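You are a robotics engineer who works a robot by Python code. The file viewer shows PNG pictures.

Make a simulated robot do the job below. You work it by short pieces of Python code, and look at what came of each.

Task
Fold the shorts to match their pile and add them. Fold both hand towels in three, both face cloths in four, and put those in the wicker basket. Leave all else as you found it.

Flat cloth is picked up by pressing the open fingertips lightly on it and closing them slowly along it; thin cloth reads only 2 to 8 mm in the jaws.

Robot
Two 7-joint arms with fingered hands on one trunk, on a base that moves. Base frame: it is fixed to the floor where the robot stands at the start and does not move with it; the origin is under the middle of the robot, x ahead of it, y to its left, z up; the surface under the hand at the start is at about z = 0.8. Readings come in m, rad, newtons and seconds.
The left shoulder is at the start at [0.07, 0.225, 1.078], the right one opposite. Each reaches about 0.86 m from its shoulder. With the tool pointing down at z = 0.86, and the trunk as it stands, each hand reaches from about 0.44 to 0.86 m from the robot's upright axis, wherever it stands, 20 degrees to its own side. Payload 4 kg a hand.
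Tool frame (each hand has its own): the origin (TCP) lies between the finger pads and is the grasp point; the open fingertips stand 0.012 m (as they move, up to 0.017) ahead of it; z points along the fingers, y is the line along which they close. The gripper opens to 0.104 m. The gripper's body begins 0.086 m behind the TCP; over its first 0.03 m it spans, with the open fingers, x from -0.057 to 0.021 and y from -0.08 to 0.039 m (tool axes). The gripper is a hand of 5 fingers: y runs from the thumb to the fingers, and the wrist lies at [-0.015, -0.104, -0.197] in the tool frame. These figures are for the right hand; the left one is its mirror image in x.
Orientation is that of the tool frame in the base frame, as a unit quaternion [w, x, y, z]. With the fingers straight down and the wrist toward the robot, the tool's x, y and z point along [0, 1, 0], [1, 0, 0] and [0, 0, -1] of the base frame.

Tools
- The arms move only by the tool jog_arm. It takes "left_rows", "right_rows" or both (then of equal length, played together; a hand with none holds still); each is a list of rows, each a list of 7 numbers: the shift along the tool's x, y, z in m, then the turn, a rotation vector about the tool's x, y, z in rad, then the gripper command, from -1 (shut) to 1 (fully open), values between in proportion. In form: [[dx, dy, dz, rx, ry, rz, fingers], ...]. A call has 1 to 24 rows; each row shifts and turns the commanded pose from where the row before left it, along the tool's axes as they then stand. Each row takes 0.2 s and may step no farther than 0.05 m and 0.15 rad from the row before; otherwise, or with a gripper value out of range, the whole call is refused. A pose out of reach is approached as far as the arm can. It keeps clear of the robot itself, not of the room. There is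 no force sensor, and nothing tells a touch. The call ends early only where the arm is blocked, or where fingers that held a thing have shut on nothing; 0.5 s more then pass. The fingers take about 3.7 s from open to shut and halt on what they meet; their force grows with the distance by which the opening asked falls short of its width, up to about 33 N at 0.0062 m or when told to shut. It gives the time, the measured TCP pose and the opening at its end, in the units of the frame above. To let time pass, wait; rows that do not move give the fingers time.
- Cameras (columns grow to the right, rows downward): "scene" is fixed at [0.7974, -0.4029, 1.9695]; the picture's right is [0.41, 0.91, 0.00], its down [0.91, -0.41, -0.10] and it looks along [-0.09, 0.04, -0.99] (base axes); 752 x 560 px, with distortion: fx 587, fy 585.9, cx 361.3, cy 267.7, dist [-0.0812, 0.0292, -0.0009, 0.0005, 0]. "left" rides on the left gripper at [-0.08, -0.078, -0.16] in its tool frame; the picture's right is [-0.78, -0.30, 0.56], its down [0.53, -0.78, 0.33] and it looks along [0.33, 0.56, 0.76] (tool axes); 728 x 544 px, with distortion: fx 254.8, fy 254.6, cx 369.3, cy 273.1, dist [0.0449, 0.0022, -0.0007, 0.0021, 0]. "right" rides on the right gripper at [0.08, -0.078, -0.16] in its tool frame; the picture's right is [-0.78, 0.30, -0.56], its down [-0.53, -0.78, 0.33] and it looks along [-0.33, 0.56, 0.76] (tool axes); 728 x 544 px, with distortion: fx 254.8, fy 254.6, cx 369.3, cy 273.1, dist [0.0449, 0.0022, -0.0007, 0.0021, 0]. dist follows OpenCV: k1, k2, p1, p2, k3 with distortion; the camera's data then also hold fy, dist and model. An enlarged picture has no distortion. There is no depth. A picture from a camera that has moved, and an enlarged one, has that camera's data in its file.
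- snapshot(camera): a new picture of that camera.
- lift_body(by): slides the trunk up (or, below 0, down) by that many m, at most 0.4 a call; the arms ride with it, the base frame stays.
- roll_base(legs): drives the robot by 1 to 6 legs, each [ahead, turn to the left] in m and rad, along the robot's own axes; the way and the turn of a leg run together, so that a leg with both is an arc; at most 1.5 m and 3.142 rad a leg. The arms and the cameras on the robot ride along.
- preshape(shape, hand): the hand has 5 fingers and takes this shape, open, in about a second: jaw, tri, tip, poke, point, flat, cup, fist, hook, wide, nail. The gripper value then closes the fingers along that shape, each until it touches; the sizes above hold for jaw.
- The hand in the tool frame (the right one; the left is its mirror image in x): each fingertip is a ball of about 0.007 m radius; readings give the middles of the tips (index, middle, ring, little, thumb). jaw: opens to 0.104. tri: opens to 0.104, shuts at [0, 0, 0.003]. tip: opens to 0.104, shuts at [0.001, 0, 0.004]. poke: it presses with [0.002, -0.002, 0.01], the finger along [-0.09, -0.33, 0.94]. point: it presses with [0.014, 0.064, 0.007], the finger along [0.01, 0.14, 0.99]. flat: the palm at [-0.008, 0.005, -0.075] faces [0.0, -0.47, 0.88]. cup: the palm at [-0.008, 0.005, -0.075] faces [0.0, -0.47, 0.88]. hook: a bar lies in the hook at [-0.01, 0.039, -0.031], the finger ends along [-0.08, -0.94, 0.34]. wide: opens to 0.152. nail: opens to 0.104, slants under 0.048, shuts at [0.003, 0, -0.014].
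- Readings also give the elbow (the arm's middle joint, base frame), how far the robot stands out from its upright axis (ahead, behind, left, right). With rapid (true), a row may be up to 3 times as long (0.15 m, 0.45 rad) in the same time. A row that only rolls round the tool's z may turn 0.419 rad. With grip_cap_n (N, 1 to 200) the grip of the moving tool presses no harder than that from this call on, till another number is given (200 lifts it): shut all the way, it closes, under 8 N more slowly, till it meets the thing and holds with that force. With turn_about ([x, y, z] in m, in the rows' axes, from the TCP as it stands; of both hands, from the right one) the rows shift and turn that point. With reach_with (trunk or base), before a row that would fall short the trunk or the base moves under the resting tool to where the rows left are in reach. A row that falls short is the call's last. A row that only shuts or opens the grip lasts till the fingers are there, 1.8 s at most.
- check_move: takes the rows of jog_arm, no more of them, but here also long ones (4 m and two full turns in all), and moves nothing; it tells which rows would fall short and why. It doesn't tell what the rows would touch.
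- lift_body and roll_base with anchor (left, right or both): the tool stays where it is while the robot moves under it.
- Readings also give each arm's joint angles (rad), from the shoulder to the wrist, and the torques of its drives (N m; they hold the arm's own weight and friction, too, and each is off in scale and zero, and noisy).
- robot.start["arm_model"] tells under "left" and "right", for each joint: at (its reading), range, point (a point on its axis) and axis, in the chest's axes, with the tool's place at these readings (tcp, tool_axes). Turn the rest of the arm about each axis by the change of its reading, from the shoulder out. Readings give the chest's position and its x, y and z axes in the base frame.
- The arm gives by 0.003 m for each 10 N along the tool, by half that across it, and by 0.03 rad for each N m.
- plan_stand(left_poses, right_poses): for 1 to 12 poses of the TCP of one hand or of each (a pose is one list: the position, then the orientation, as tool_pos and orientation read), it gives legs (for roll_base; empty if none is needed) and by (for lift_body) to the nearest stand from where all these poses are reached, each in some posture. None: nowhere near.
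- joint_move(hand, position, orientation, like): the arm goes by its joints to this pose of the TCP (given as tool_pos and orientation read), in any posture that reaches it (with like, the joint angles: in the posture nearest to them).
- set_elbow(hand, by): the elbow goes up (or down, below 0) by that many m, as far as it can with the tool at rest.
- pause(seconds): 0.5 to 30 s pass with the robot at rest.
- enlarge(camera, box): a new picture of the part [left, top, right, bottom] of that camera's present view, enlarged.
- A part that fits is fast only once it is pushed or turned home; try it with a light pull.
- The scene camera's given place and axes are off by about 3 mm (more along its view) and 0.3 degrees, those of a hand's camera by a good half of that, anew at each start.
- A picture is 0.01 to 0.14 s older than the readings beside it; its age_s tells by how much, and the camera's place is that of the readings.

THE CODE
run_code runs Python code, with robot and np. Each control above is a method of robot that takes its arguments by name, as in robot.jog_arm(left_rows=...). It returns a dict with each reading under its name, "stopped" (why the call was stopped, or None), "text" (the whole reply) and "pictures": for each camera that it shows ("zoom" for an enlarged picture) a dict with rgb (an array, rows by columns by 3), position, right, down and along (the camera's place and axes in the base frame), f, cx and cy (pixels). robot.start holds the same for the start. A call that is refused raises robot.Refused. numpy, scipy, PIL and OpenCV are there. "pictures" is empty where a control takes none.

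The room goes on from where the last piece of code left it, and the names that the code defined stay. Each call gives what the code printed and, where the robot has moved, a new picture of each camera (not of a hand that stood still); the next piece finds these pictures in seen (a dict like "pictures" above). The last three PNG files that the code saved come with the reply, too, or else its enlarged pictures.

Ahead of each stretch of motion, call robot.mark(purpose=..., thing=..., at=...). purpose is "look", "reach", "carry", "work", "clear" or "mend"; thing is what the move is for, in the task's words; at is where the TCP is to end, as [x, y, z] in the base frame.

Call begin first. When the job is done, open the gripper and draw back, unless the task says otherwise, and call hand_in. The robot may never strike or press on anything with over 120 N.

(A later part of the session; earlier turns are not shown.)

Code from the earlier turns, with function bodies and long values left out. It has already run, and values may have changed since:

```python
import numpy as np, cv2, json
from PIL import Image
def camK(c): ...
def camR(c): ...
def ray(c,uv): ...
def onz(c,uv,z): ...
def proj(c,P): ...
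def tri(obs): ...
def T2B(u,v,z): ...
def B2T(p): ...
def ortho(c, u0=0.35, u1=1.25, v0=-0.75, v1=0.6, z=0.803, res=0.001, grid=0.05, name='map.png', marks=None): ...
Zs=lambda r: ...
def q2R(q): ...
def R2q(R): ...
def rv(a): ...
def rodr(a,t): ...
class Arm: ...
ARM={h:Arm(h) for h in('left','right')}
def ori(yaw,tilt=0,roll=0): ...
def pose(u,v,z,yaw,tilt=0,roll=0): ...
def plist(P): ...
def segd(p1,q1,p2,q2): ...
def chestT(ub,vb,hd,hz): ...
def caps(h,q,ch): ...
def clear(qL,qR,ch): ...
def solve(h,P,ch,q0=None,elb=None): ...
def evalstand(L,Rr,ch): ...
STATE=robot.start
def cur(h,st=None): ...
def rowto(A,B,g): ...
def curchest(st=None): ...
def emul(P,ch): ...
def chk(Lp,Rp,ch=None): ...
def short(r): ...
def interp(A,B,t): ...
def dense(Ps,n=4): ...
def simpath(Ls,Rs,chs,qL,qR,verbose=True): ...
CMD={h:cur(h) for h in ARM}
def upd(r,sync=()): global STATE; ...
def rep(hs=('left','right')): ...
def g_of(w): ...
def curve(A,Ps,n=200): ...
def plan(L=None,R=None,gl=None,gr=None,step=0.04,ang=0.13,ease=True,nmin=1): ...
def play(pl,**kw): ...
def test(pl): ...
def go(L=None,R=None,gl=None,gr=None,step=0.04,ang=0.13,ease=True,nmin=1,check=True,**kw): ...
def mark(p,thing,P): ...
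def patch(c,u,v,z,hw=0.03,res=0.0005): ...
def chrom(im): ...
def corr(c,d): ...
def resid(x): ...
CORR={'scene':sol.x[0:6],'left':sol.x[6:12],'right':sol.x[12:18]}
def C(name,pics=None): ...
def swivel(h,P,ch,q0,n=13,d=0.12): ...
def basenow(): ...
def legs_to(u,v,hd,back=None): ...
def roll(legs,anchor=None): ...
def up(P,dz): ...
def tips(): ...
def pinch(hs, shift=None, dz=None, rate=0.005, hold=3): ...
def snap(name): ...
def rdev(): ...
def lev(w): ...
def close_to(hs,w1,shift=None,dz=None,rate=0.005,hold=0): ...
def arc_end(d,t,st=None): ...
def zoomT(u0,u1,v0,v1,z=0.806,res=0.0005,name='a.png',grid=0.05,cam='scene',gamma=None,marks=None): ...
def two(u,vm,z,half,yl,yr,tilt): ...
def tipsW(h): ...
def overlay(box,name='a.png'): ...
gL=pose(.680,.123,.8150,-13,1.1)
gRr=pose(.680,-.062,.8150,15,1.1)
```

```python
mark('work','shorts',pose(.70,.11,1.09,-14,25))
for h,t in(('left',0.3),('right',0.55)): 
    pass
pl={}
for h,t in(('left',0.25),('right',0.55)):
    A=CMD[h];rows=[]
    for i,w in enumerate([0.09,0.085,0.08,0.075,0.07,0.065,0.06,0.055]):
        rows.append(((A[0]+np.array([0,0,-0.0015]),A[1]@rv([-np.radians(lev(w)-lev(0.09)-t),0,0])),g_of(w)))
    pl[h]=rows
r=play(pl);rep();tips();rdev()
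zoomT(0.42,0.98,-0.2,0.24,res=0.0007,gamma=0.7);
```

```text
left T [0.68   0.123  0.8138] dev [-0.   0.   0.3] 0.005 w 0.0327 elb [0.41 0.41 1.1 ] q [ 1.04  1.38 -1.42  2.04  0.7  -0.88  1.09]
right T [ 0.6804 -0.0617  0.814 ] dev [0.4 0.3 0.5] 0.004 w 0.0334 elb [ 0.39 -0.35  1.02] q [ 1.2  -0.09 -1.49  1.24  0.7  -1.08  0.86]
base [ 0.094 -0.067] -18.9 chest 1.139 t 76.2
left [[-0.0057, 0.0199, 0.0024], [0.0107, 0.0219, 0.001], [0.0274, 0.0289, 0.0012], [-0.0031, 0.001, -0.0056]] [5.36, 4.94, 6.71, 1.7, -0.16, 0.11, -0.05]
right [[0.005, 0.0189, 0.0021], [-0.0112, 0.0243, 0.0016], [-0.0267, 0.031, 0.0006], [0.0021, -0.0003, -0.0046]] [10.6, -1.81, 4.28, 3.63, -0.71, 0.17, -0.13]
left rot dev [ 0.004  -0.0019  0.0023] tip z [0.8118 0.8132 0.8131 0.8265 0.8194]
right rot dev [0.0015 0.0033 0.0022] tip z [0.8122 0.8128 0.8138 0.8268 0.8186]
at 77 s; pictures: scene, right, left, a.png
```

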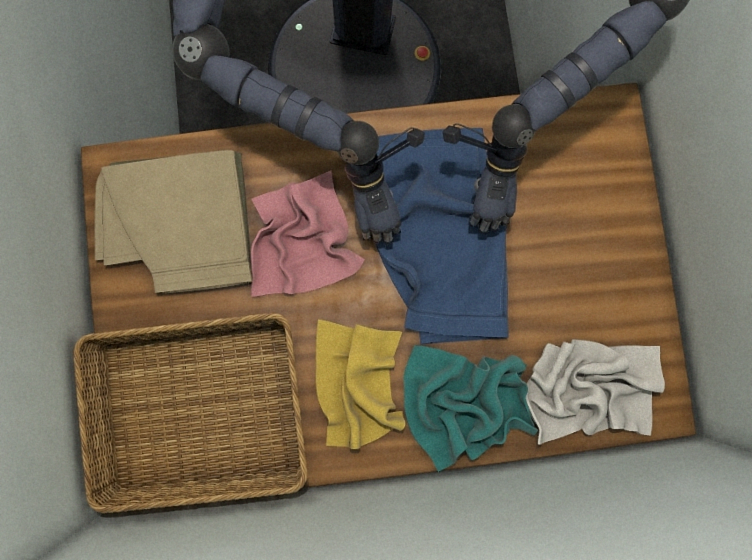

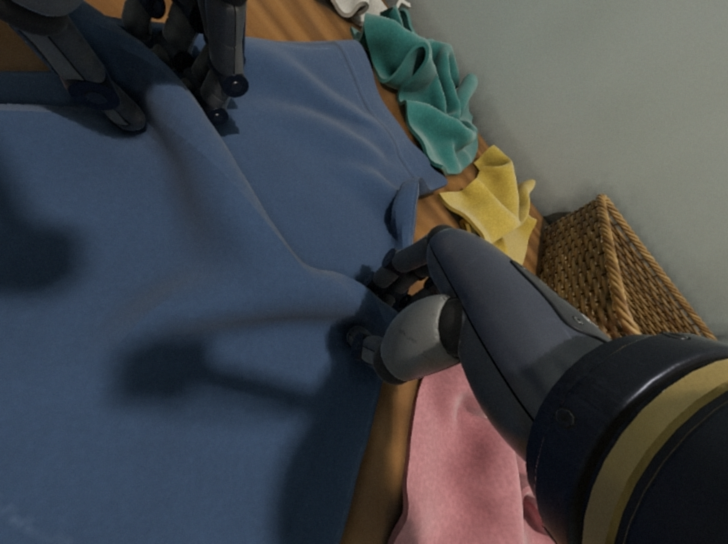

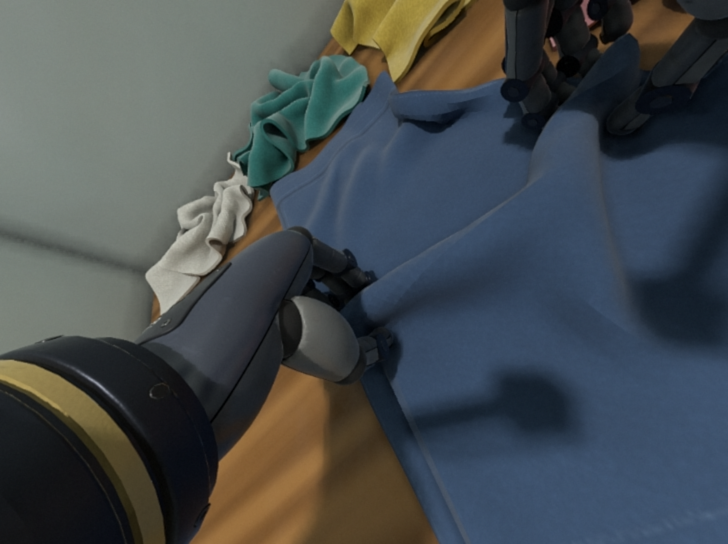

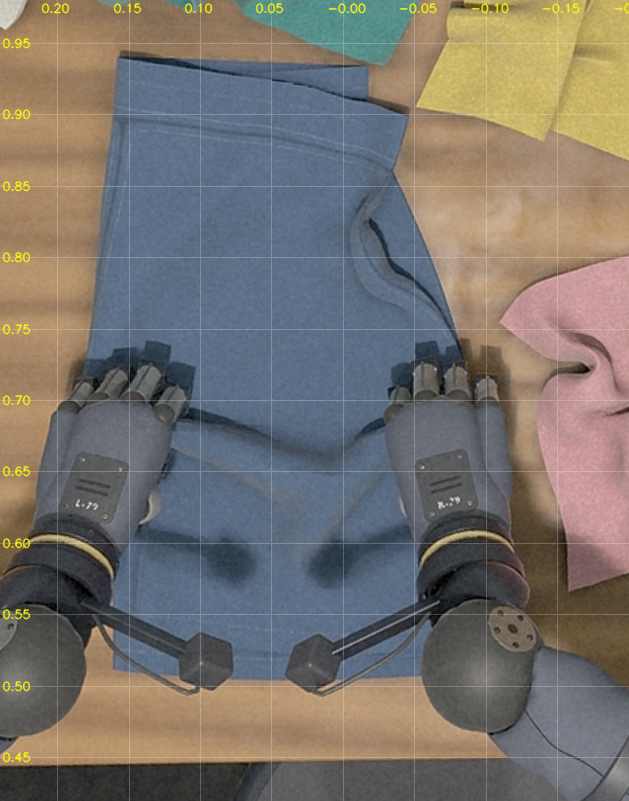

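```python
pl={}
for h in ARM:
    A=CMD[h];pl[h]=[((A[0]+np.array([0,0,-0.0015]),A[1]@rv([-np.radians(min(i+1,4)*0.5),0,0])),g) for i,g in enumerate([g_of(.045),g_of(.035),g_of(.025),g_of(0.015),-1,-1,-1,-1])]
r=play(pl);rep();tips()
r=go(L=[pose(.682,.126,.875,-13,6)],R=[pose(.682,-.066,.875,14,6)],step=0.012);rep();tips()
```

```text
left T [0.6799 0.1231 0.8151] dev [-0.1  0.1  3.1] 0.01 w 0.0099 elb [0.4  0.41 1.1 ] q [ 1.02  1.39 -1.42  2.06  0.62 -0.86  1.14]
right T [ 0.6795 -0.0608  0.8146] dev [-0.5  1.2  2.6] 0.005 w 0.0122 elb [ 0.39 -0.36  1.02] q [ 1.19 -0.08 -1.5   1.27  0.65 -1.06  0.88]
base [ 0.094 -0.067] -18.9 chest 1.139 t 79.7
left [[-0.009, 0.0128, 0.0034], [0.0103, 0.0121, 0.0035], [0.0281, 0.0105, 0.0013], [-0.0037, -0.0047, -0.0002]] [3.89, 4.51, 4.39, 1.66, 0.29, 0.02, -0.09]
right [[0.0003, 0.0141, 0.0029], [-0.0127, 0.013, 0.0033], [-0.0275, 0.0106, 0.0005], [-0.0006, -0.0031, -0.0004]] [9.32, -0.78, 3.49, 2.63, -0.47, -0.33, -0.13]
left T [0.6818 0.1251 0.8748] dev [-0.2 -0.9 -0.2] 0.005 w 0.0051 elb [0.39 0.42 1.12] q [ 1.1   1.46 -1.34  2.14  0.75 -0.93  1.06]
right T [ 0.6814 -0.0644  0.8748] dev [-0.6  1.6 -0.2] 0.007 w 0.0106 elb [ 0.4  -0.37  1.06] q [ 1.31 -0.04 -1.5   1.38  0.71 -1.12  0.96]
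base [ 0.094 -0.067] -18.9 chest 1.139 t 81.7
left [[-0.0055, 0.0152, 0.0047], [0.0092, 0.0113, 0.0041], [0.0266, 0.0056, 0.0015], [-0.0036, -0.0028, -0.0006]] [5.93, 5.96, 7.9, -0.49, -0.51, -0.16, -0.16]
right [[0.0004, 0.0142, 0.0024], [-0.011, 0.0127, 0.0022], [-0.0283, 0.0107, 0.0011], [0.0011, -0.0032, 0.0]] [13.06, 0.09, 6.15, 1.52, -1.14, -0.17, -0.18]
at 82 s; pictures: scene, right, left
```

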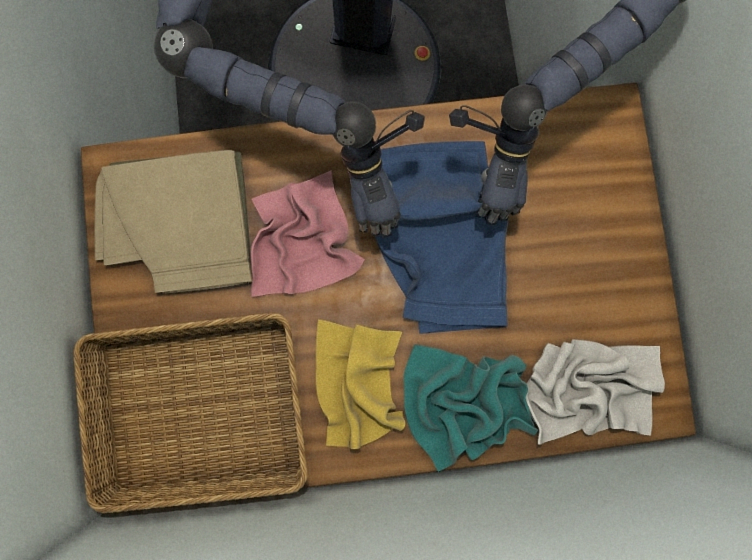

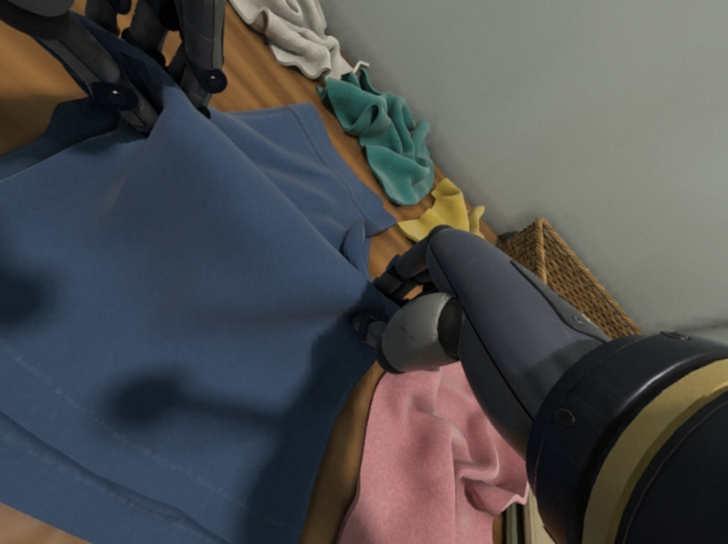

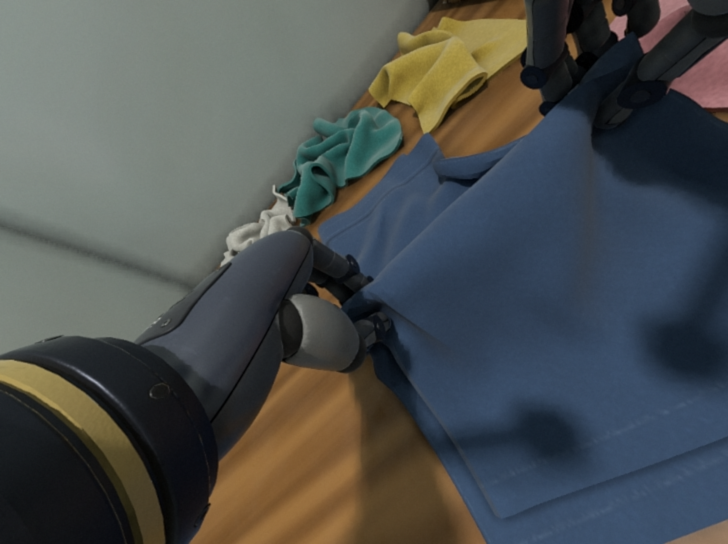

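```python
r=go(L=[pose(.695,.122,1.0,-14,16)],R=[pose(.695,-.070,1.0,12,16)],step=0.022);rep();tips()
```

```text
left T [0.6946 0.1217 0.9995] dev [-0.4 -0.3 -0.5] 0.005 w 0.0046 elb [0.37 0.43 1.14] q [ 1.24  1.54 -1.16  2.23  0.9  -1.02  0.96]
right T [ 0.695  -0.0691  0.9997] dev [ 0.   0.9 -0.3] 0.006 w 0.0092 elb [ 0.41 -0.39  1.11] q [ 1.46  0.   -1.38  1.51  0.68 -1.21  1.02]
base [ 0.094 -0.067] -18.9 chest 1.14 t 83.6
left [[-0.0055, 0.0152, 0.0047], [0.0092, 0.0113, 0.0041], [0.0266, 0.0056, 0.0015], [-0.0036, -0.0028, -0.0006]] [5.29, 4.72, 8.43, -2.05, -0.73, -0.08, -0.17]
right [[0.0004, 0.0142, 0.0024], [-0.0111, 0.0135, 0.0041], [-0.0272, 0.0096, 0.0004], [0.0011, -0.0032, 0.0]] [12.36, 1.05, 6.64, 1.09, -1.59, -0.1, -0.21]
at 84 s; pictures: scene, right, left
```

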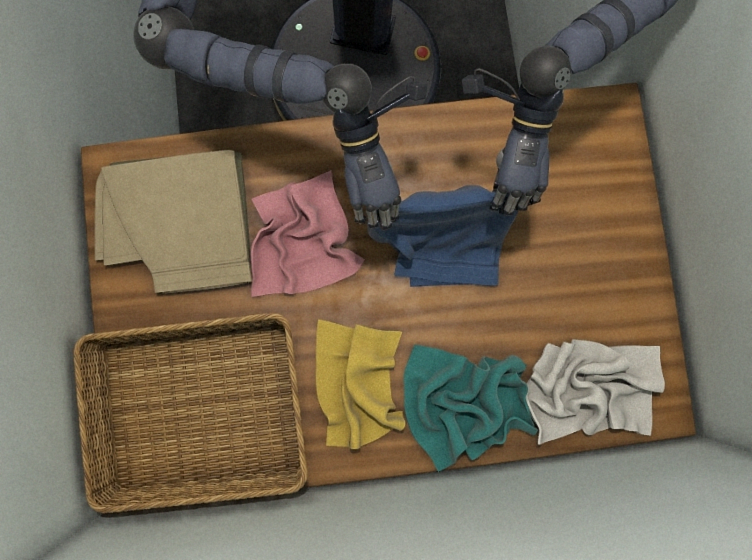

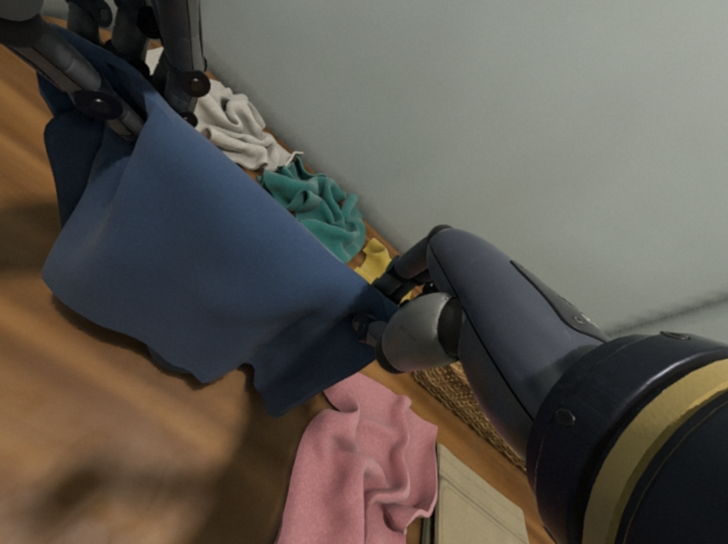

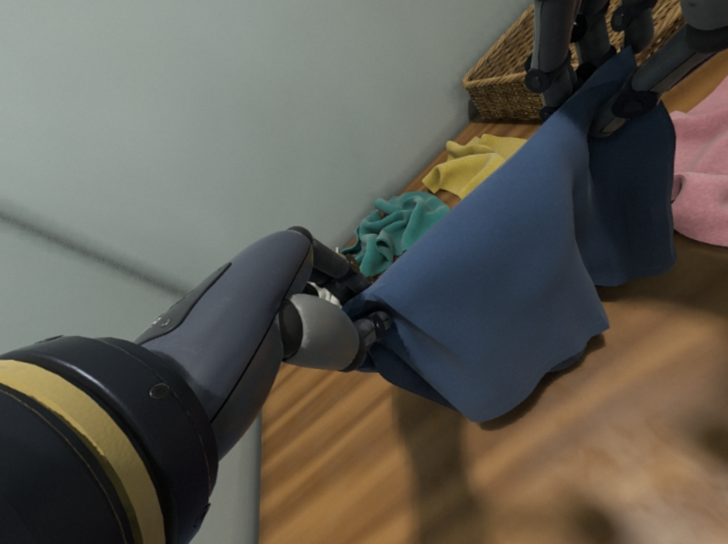

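```python
mark('carry','shorts',pose(.55,-.396,.86,-22,52))
seq=[two(.735,.0,1.115,.097,-15,10,27),two(.77,-.24,1.13,.097,-18,6,34),two(.795,-.492,1.115,.097,-22,0,38)]
pl=plan(L=[s[0] for s in seq],R=[s[1] for s in seq],step=0.026)
rest=[two(.80,-.492,1.08,.097,-22,0,40),two(.68,-.492,.97,.097,-22,0,45),two(.545,-.492,.86,.097,-22,0,52)]
print(short(chk([s[0] for s in seq+rest],[s[1] for s in seq+rest])))
simpath([CMD['left']]+[s[0] for s in seq+rest],[CMD['right']]+[s[1] for s in seq+rest],[curchest()]*7,np.array(STATE['left_joint angles']),np.array(STATE['right_joint angles']))
if not test(pl): r=play(pl);rep()
```

```text
every row is in reach
left fingertips at the last pose, as n
0 err 0.0 arm/wall/body [0.04 0.03 0.26] eL [0.37 0.43 1.14] eR [ 0.41 -0.39  1.11] [ 1.2  1.5 -1.2  2.2  0.9 -1.   1. ] [ 1.5 -0.  -1.4  1.5  0.7 -1.2  1. ]
1 err 0.0 arm/wall/body [0.04 0.04 0.26] eL [0.41 0.41 1.14] eR [ 0.4  -0.4   1.15] [ 1.4  1.4 -1.   2.1  0.9 -1.1  0.9] [ 1.6  0.  -1.3  1.4  0.7 -1.2  1. ]
2 err 0.0 arm/wall/body [0.05 0.09 0.28] eL [0.55 0.22 1.12] eR [ 0.33 -0.53  1.13] [ 1.5  0.7 -1.2  1.9  0.5 -1.4  1.1] [ 1.5  0.5 -1.2  1.5  0.8 -0.8  0.7]
3 err 0.0 arm/wall/body [0.05 0.04 0.26] eL [ 0.54 -0.01  1.14] eR [ 0.29 -0.56  1.13] [ 1.5 -0.  -1.3  1.   0.3 -1.1  1.2] [ 1.5  0.6 -1.2  0.9  1.4 -0.5 -0.1]
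4 err 0.0 arm/wall/body [0.05 0.04 0.26] eL [ 0.54 -0.01  1.11] eR [ 0.29 -0.56  1.11] [ 1.5 -0.  -1.3  1.1  0.2 -1.1  1.2] [ 1.4  0.6 -1.2  0.9  1.5 -0.4 -0.2]
5 err 0.0 arm/wall/body [0.05 0.03 0.25] eL [0.52 0.01 1.03] eR [ 0.16 -0.61  1.04] [ 1.2  0.  -1.5  1.5 -0.2 -1.4  1.5] [ 0.9  1.  -1.   1.5  0.8 -0.2  0.4]
6 err 0.0 arm/wall/body [0.05 0.04 0.16] eL [ 0.47 -0.02  0.96] eR [ 0.02 -0.57  0.95] [ 1.  -0.1 -1.8  1.5 -0.5 -1.6  1.7] [ 0.   1.  -0.3  1.7  0.5  0.1  0.5]
left T [ 0.795  -0.3958  1.1149] dev [-0.  -0.8 -0.1] 0.008 w 0.0037 elb [ 0.54 -0.01  1.15] q [ 1.58 -0.03 -1.35  1.04  0.31 -1.09  1.19]
right T [ 0.7946 -0.5885  1.1143] dev [-0.4  0.5 -0.7] 0.005 w 0.0069 elb [ 0.29 -0.56  1.13] q [ 1.5   0.63 -1.14  0.93  1.45 -0.55 -0.16]
base [ 0.094 -0.067] -18.9 chest 1.139 t 91.1
at 91 s; pictures: scene, right, left
```

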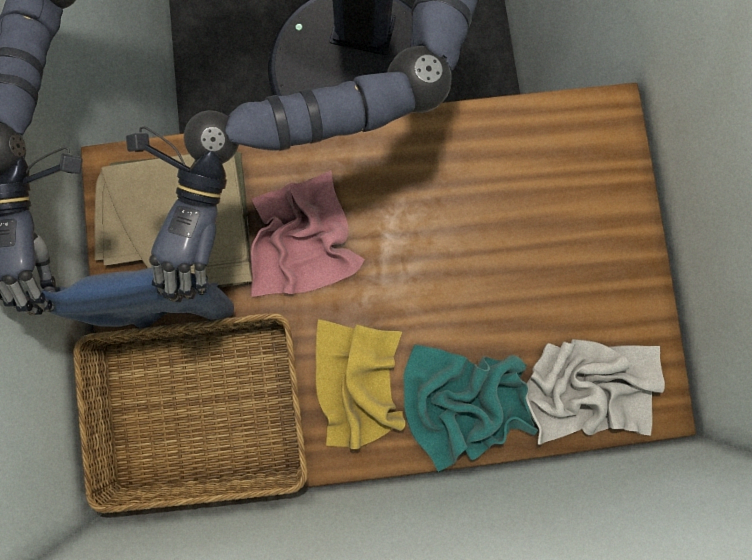

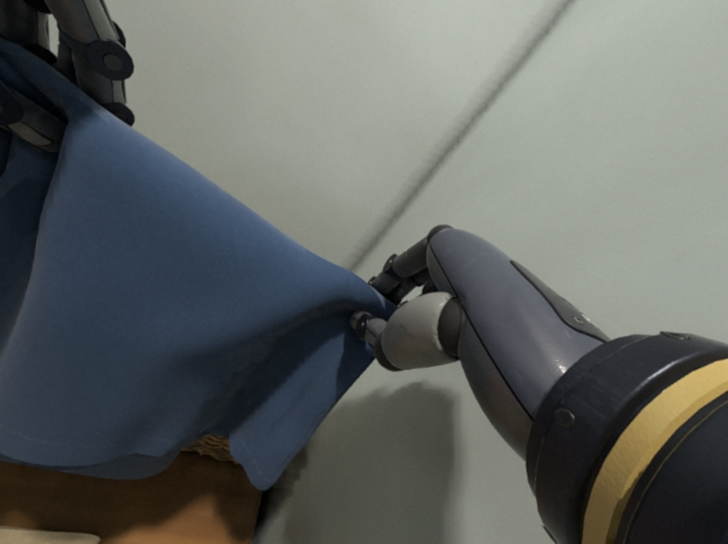

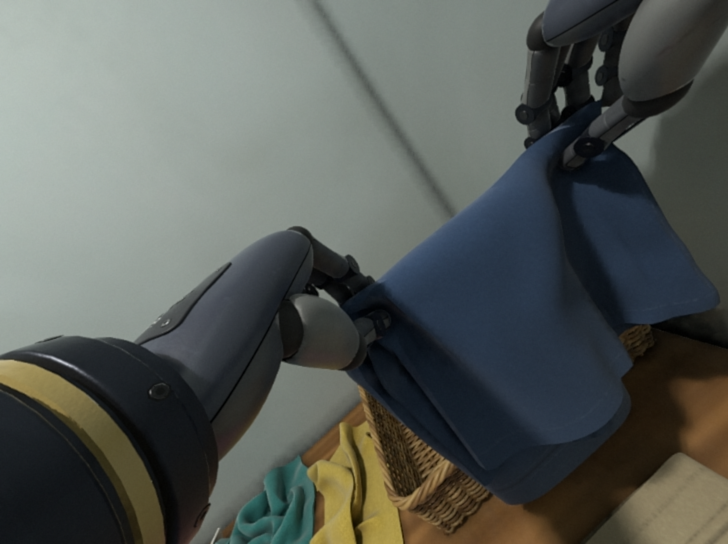

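```python
seq=[two(.778,-.492,1.075,.098,-22,0,40),two(.733,-.492,1.02,.098,-22,0,42),two(.635,-.492,.945,.098,-22,0,47),two(.545,-.492,.868,.098,-22,0,53)]
r=go(L=[s[0] for s in seq],R=[s[1] for s in seq],step=0.02);rep()
zoomT(0.42,0.88,-0.70,-0.26,z=0.84,res=0.0006,gamma=0.7);
```

```text
left T [ 0.5451 -0.3944  0.8675] dev [ 0.1 -0.4 -0.5] 0.003 w 0.0035 elb [ 0.45 -0.    0.92] q [ 0.84 -0.1  -1.62  1.5  -0.73 -1.57  1.59]
right T [ 0.5447 -0.5901  0.8676] dev [-0.3 -0.1 -0.4] 0.006 w 0.006 elb [ 0.02 -0.57  0.96] q [ 0.01  1.01 -0.27  1.71  0.58  0.15  0.39]
base [ 0.094 -0.067] -18.9 chest 1.139 t 96.7
at 97 s; pictures: scene, right, left, a.png
```

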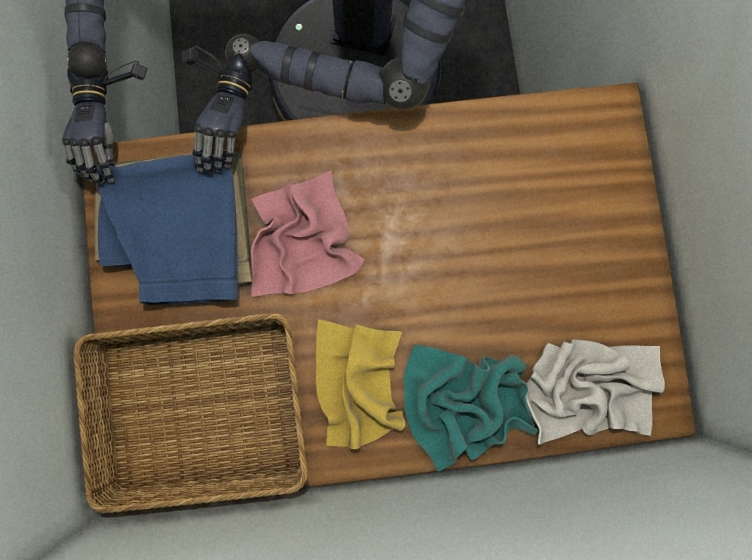

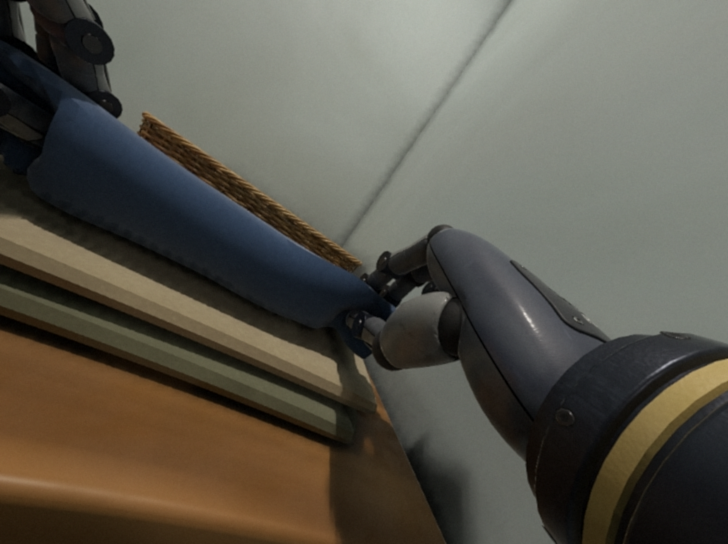

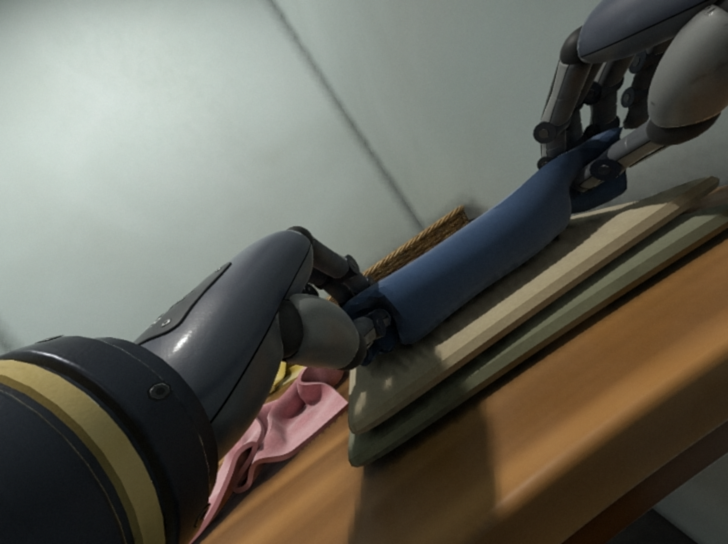

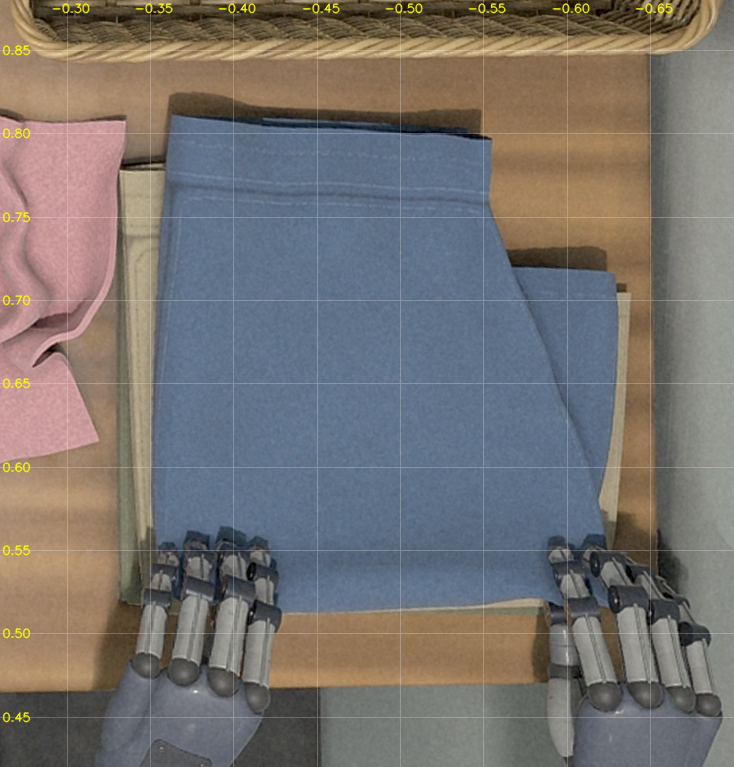

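```python
r=go(L=[pose(.520,-.386,.853,-20,54)],R=[pose(.531,-.581,.853,1,54)],step=0.008);rep()
mark('clear','shorts',pose(.46,-.37,.90,-22,45))
Lw=[pose(.516,-.385,.863,-20,54),pose(.478,-.372,.866,-22,50),pose(.465,-.35,.93,-24,38)]
Rw=[pose(.527,-.581,.863,1,54),pose(.485,-.578,.866,0,52),pose(.48,-.56,.93,0,38)]
print(short(chk(Lw,Rw)))
r=go(L=Lw[:1],R=Rw[:1],gl=[g_of(0.04)],gr=[g_of(0.04)],nmin=7,ease=False,check=False)
r=go(L=Lw[1:],R=Rw[1:],step=[0.012,0.03]);rep()
zoomT(0.42,0.88,-0.70,-0.26,z=0.84,res=0.0006,gamma=0.7);
```

```text
left T [ 0.5213 -0.3865  0.853 ] dev [ 1.3 -0.5  0. ] 0.005 w 0.0035 elb [ 0.42 -0.    0.9 ] q [ 0.74 -0.13 -1.61  1.48 -0.85 -1.61  1.57]
right T [ 0.5305 -0.5808  0.8528] dev [-0.5  0.2 -0.2] 0.005 w 0.006 elb [ 0.01 -0.56  0.95] q [-0.06  0.99 -0.25  1.71  0.56  0.22  0.37]
base [ 0.094 -0.067] -18.9 chest 1.139 t 98.2
every row is in reach
left fingertips at the last pose, as n
left T [ 0.4651 -0.3501  0.9301] dev [ 0.1 -0.1  0.1] 0.002 w 0.04 elb [ 0.44 -0.01  0.91] q [ 0.79 -0.12 -1.46  1.92 -0.54 -1.83  1.21]
right T [ 0.4795 -0.5594  0.9298] dev [-0.5  0.6 -0.2] 0.008 w 0.0377 elb [-0.03 -0.59  1.04] q [-0.41  1.24  0.21  2.11  0.74 -0.27  0.48]
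base [ 0.094 -0.067] -18.9 chest 1.139 t 102.2
at 102 s; pictures: scene, right, left, a.png
```

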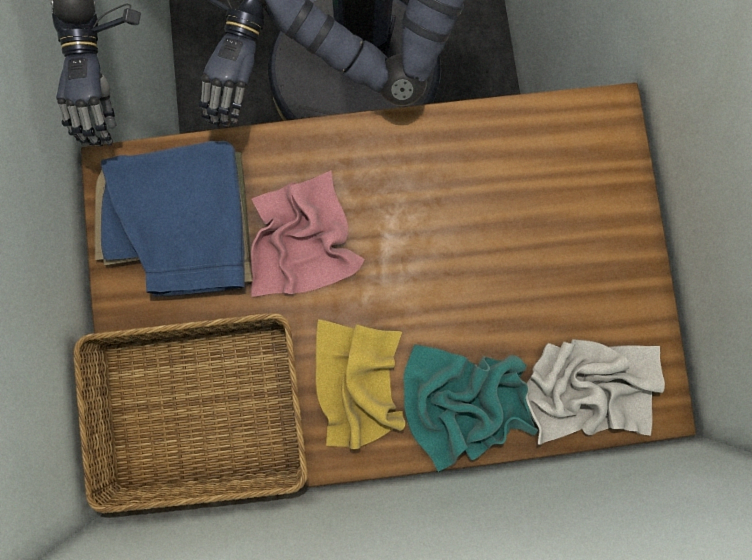

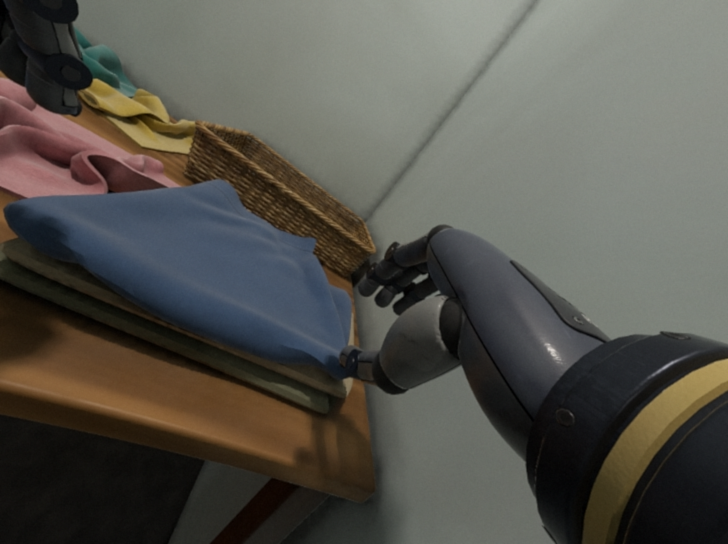

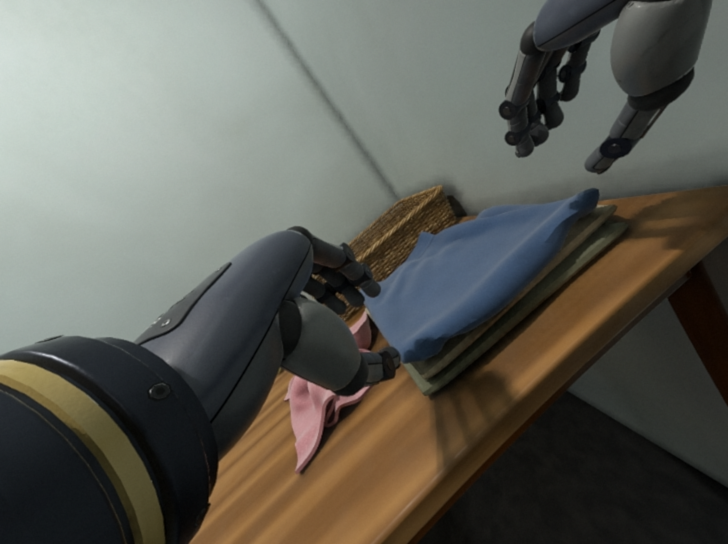

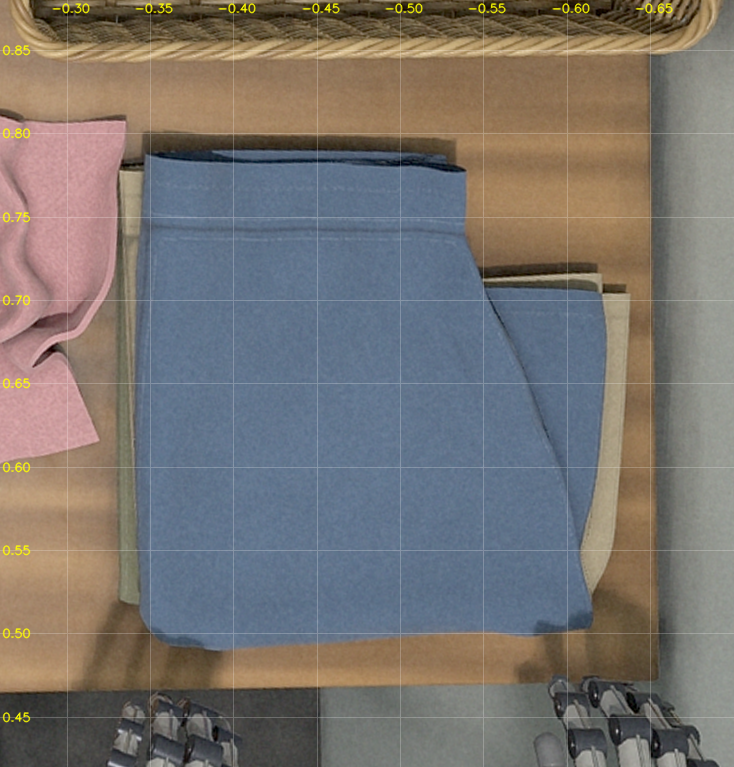

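```python
zt=zoomT(0.90,1.21,-0.09,0.24,z=0.81,res=0.00035,gamma=0.7,name='a.png')
zw=zoomT(0.90,1.21,0.16,0.50,z=0.81,res=0.00035,name='b.png')
```

```text
at 102 s; pictures: a.png, b.png
```

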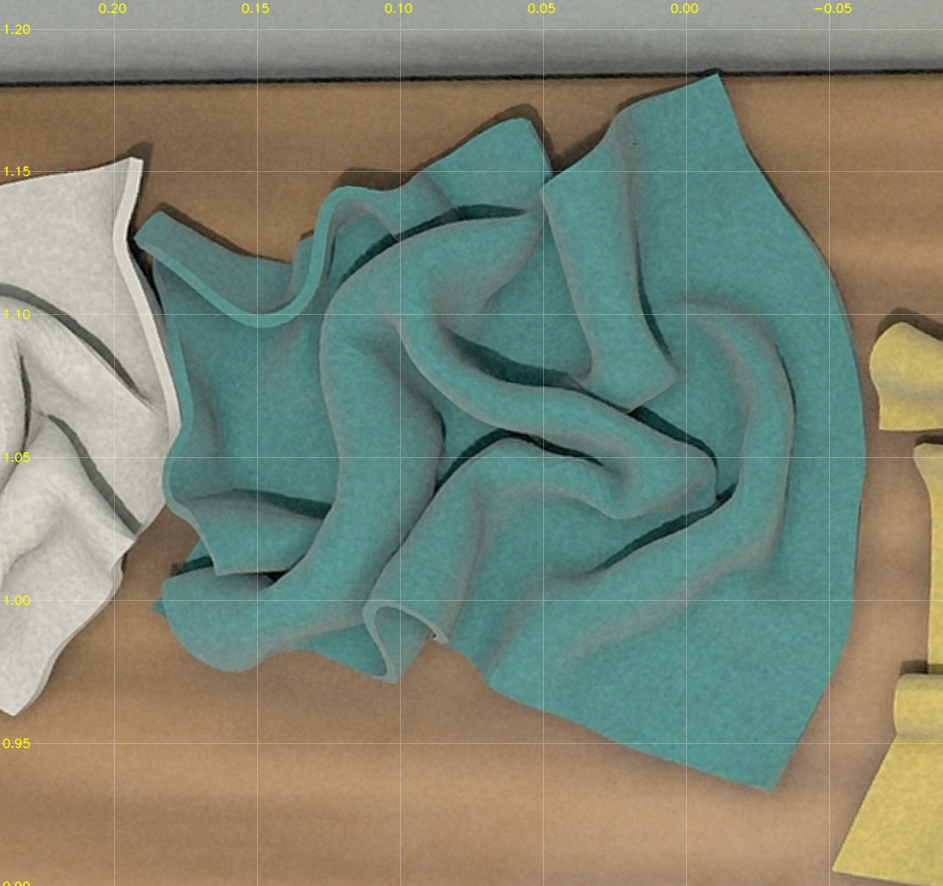

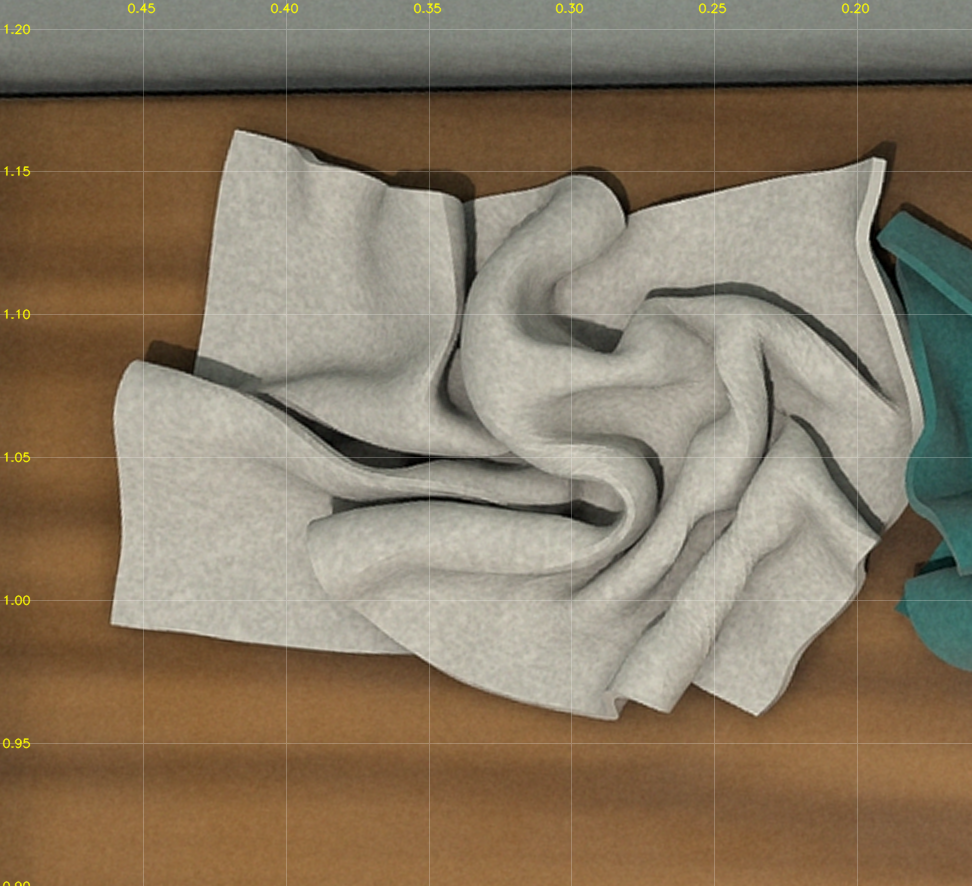

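```python
u0,v0,h0=basenow(); sA=arc_end(0.10,0.05); chA=chestT(*sA,1.139); print(sA)
A=np.array([0.934,-0.030]); yawA=22; dA=np.array([np.cos(np.radians(yawA)),np.sin(np.radians(yawA))]); cA=A+0.051*dA+np.array([0,0.002])
gA=pose(cA[0],cA[1],0.8115,yawA,lev(0.06))
hovL=pose(cA[0]-0.02,cA[1],0.90,yawA-6,8); hovR=pose(0.68,-0.33,0.96,5,12)
Lw=[pose(.60,-.22,.95,-12,22),emul(hovL,chA)];Rw=[pose(.53,-.45,.97,0,25),emul(hovR,chA)]
print(short(chk([Lw[0],hovL,gA],[Rw[0],hovR,hovR],[curchest(),chA,chA])))
simpath([CMD['left'],Lw[0],Lw[1],hovL,gA],[CMD['right'],Rw[0],Rw[1],hovR,hovR],[curchest()]*3+[chA]*2,np.array(STATE['left_joint angles']),np.array(STATE['right_joint angles']))
mark('reach','teal hand towel',gA)
r=go(L=Lw,R=Rw,gl=g_of(0.06),gr=g_of(0.06));rep()
```

```text
(np.float64(0.1897981820909849), np.float64(-0.0971391804008162), np.float64(-16.005580369310145))
every row is in reach
left fingertips at the last pose, as n
0 err 0.0 arm/wall/body [0.08 0.05 0.09] eL [ 0.43 -0.    0.91] eR [-0.03 -0.59  1.04] [ 0.8 -0.1 -1.5  1.9 -0.5 -1.8  1.2] [-0.4  1.2  0.2  2.1  0.7 -0.3  0.5]
1 err 0.0 arm/wall/body [0.06 0.04 0.11] eL [0.48 0.09 0.92] eR [ 0.1  -0.59  0.98] [ 0.8  0.2 -1.   2.1 -0.1 -1.9  1. ] [ 0.5  1.  -0.4  2.3  0.7 -1.   0.6]
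2 err 0.0 arm/wall/body [0.12 0.06 0.23] eL [0.52 0.16 0.98] eR [ 0.25 -0.53  0.96] [ 1.   0.4 -0.6  1.3  0.2 -1.5  0.9] [ 0.8  0.6 -0.7  2.1  0.6 -1.5  0.7]
3 err 0.0 arm/wall/body [0.25 0.09 0.25] eL [0.6  0.15 0.98] eR [ 0.37 -0.55  0.96] [ 1.   0.4 -0.6  1.3  0.2 -1.5  0.9] [ 0.8  0.6 -0.7  2.1  0.6 -1.5  0.7]
4 err 0.0 arm/wall/body [0.25 0.09 0.25] eL [0.6  0.12 0.97] eR [ 0.37 -0.55  0.96] [ 1.   0.3 -0.6  1.   0.1 -1.3  1. ] [ 0.8  0.6 -0.7  2.1  0.6 -1.5  0.7]
left T [ 0.8693 -0.0174  0.8999] dev [-0.   0.2  0.1] 0.003 w 0.0593 elb [0.52 0.17 0.98] q [ 0.98  0.46 -0.68  1.31  0.21 -1.48  0.94]
right T [ 0.5718 -0.3242  0.9597] dev [-0.6  0.  -0.1] 0.003 w 0.0591 elb [ 0.25 -0.53  0.96] q [ 0.84  0.56 -0.72  2.14  0.6  -1.53  0.65]
base [ 0.094 -0.067] -18.9 chest 1.14 t 105.6
at 106 s; pictures: scene, right, left
```

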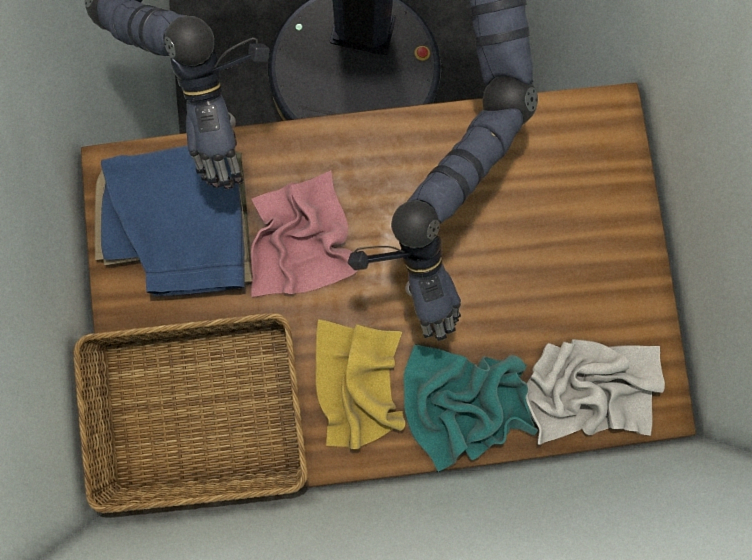

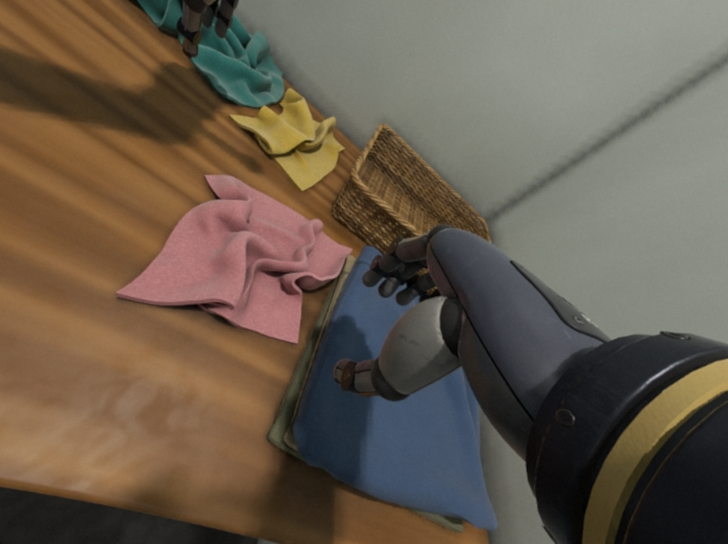

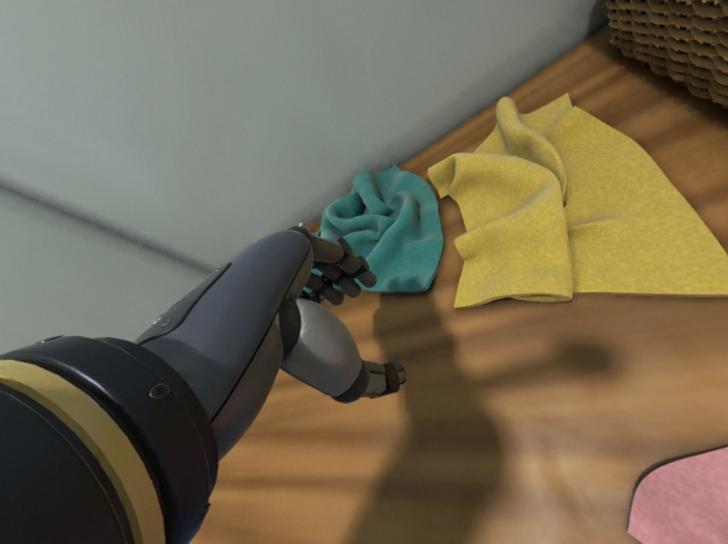

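```python
robot.enlarge(camera='left',box=[310,150,470,310])
r=roll([[0.10,0.05]])
zoomT(0.90,1.10,-0.09,0.10,z=0.805,res=0.0003,gamma=0.7,name='a.png',cam='left',grid=0.02);
```

```text
left T [ 0.9605 -0.0093  0.9002] dev [0. 0. 0.] 0.0 w 0.0593 elb [0.61 0.16 0.98] q [ 0.98  0.46 -0.68  1.32  0.21 -1.48  0.94]
right T [ 0.679  -0.3304  0.96  ] dev [0. 0. 0.] 0.0 w 0.0591 elb [ 0.37 -0.55  0.96] q [ 0.84  0.56 -0.72  2.14  0.6  -1.53  0.65]
base [ 0.192 -0.097] -16.1 chest 1.14 t 107.3
at 107 s; pictures: scene, right, left, a.png
```

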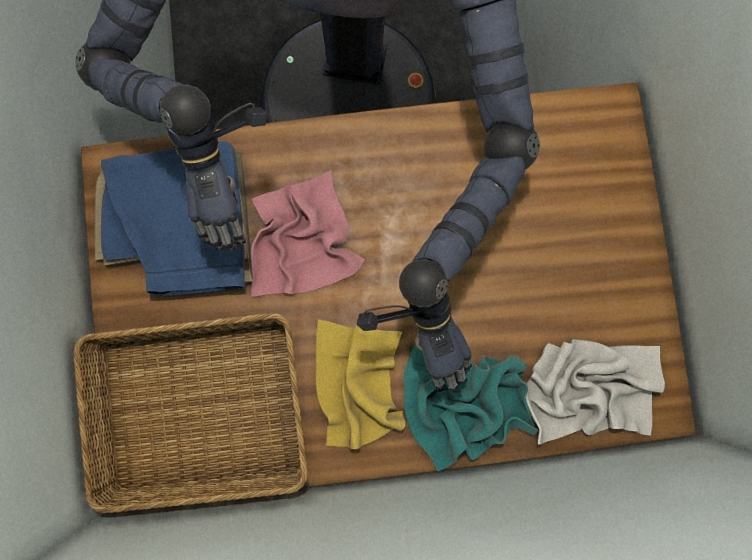

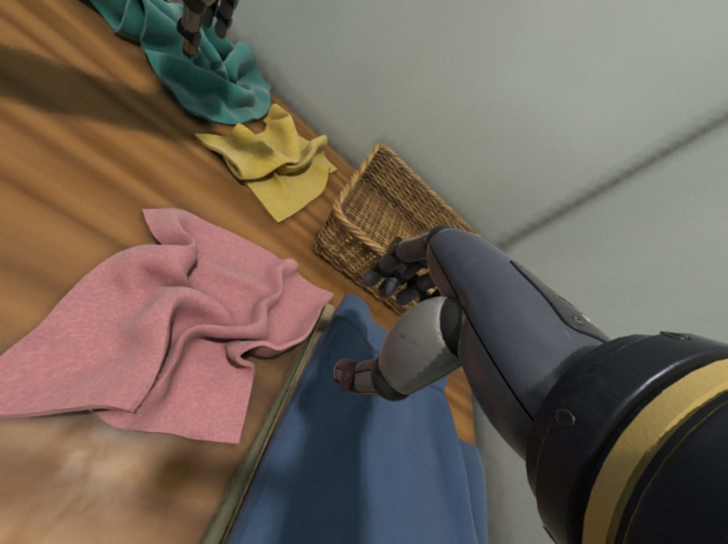

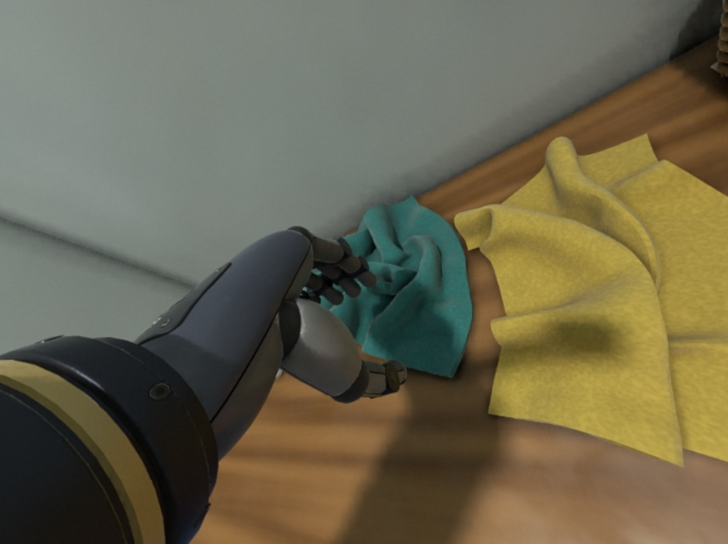

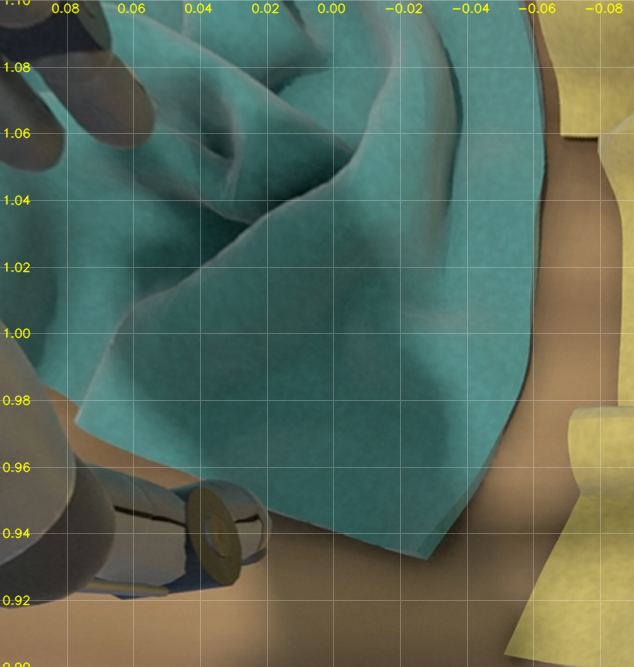

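```python
gA=pose(0.978,-0.010,0.8115,22,lev(0.055))
r=go(L=[up(gA,0.02),gA],gl=g_of(0.055),step=[0.025,0.007]);rep(['left']);rdev()
r=close_to(['left'],0.0,hold=3);rep(['left']);tips()
robot.enlarge(camera='left',box=[290,220,470,400]);
```

```text
left T [ 0.9786 -0.0101  0.8155] dev [ 0.6 -0.1  4. ] 0.004 w 0.0541 elb [0.61 0.12 0.98] q [ 0.98  0.34 -0.67  0.98  0.17 -1.34  1.  ]
base [ 0.192 -0.097] -16.1 chest 1.14 t 109.2
left rot dev [-0.0039  0.0003 -0.0002] tip z [0.8129 0.8125 0.8163 0.8281 0.8118]
right rot dev [0. 0. 0.] tip z [0.9635 0.9633 0.9677 0.9798 0.9494]
left T [ 0.9787 -0.0114  0.8146] dev [ 0.7 -1.4  3.1] 0.002 w 0.0067 elb [0.6  0.13 0.97] q [ 0.96  0.35 -0.68  1.02  0.14 -1.33  1.03]
base [ 0.192 -0.097] -16.1 chest 1.14 t 112.5
left [[-0.0064, 0.011, 0.0039], [0.0106, 0.0117, 0.003], [0.0267, 0.0069, 0.0004], [0.0027, 0.0008, -0.0018]] [11.79, 1.35, 3.07, 3.92, -0.1, -0.1, -0.24]
right [[0.006, 0.0375, 0.0042], [-0.0112, 0.0363, 0.0041], [-0.028, 0.0371, -0.0002], [0.0001, -0.0381, 0.0025]] [8.82, 1.57, 4.47, 4.51, -0.74, 0.94, -0.11]
at 113 s; pictures: scene, left, 183_zoom.png
```

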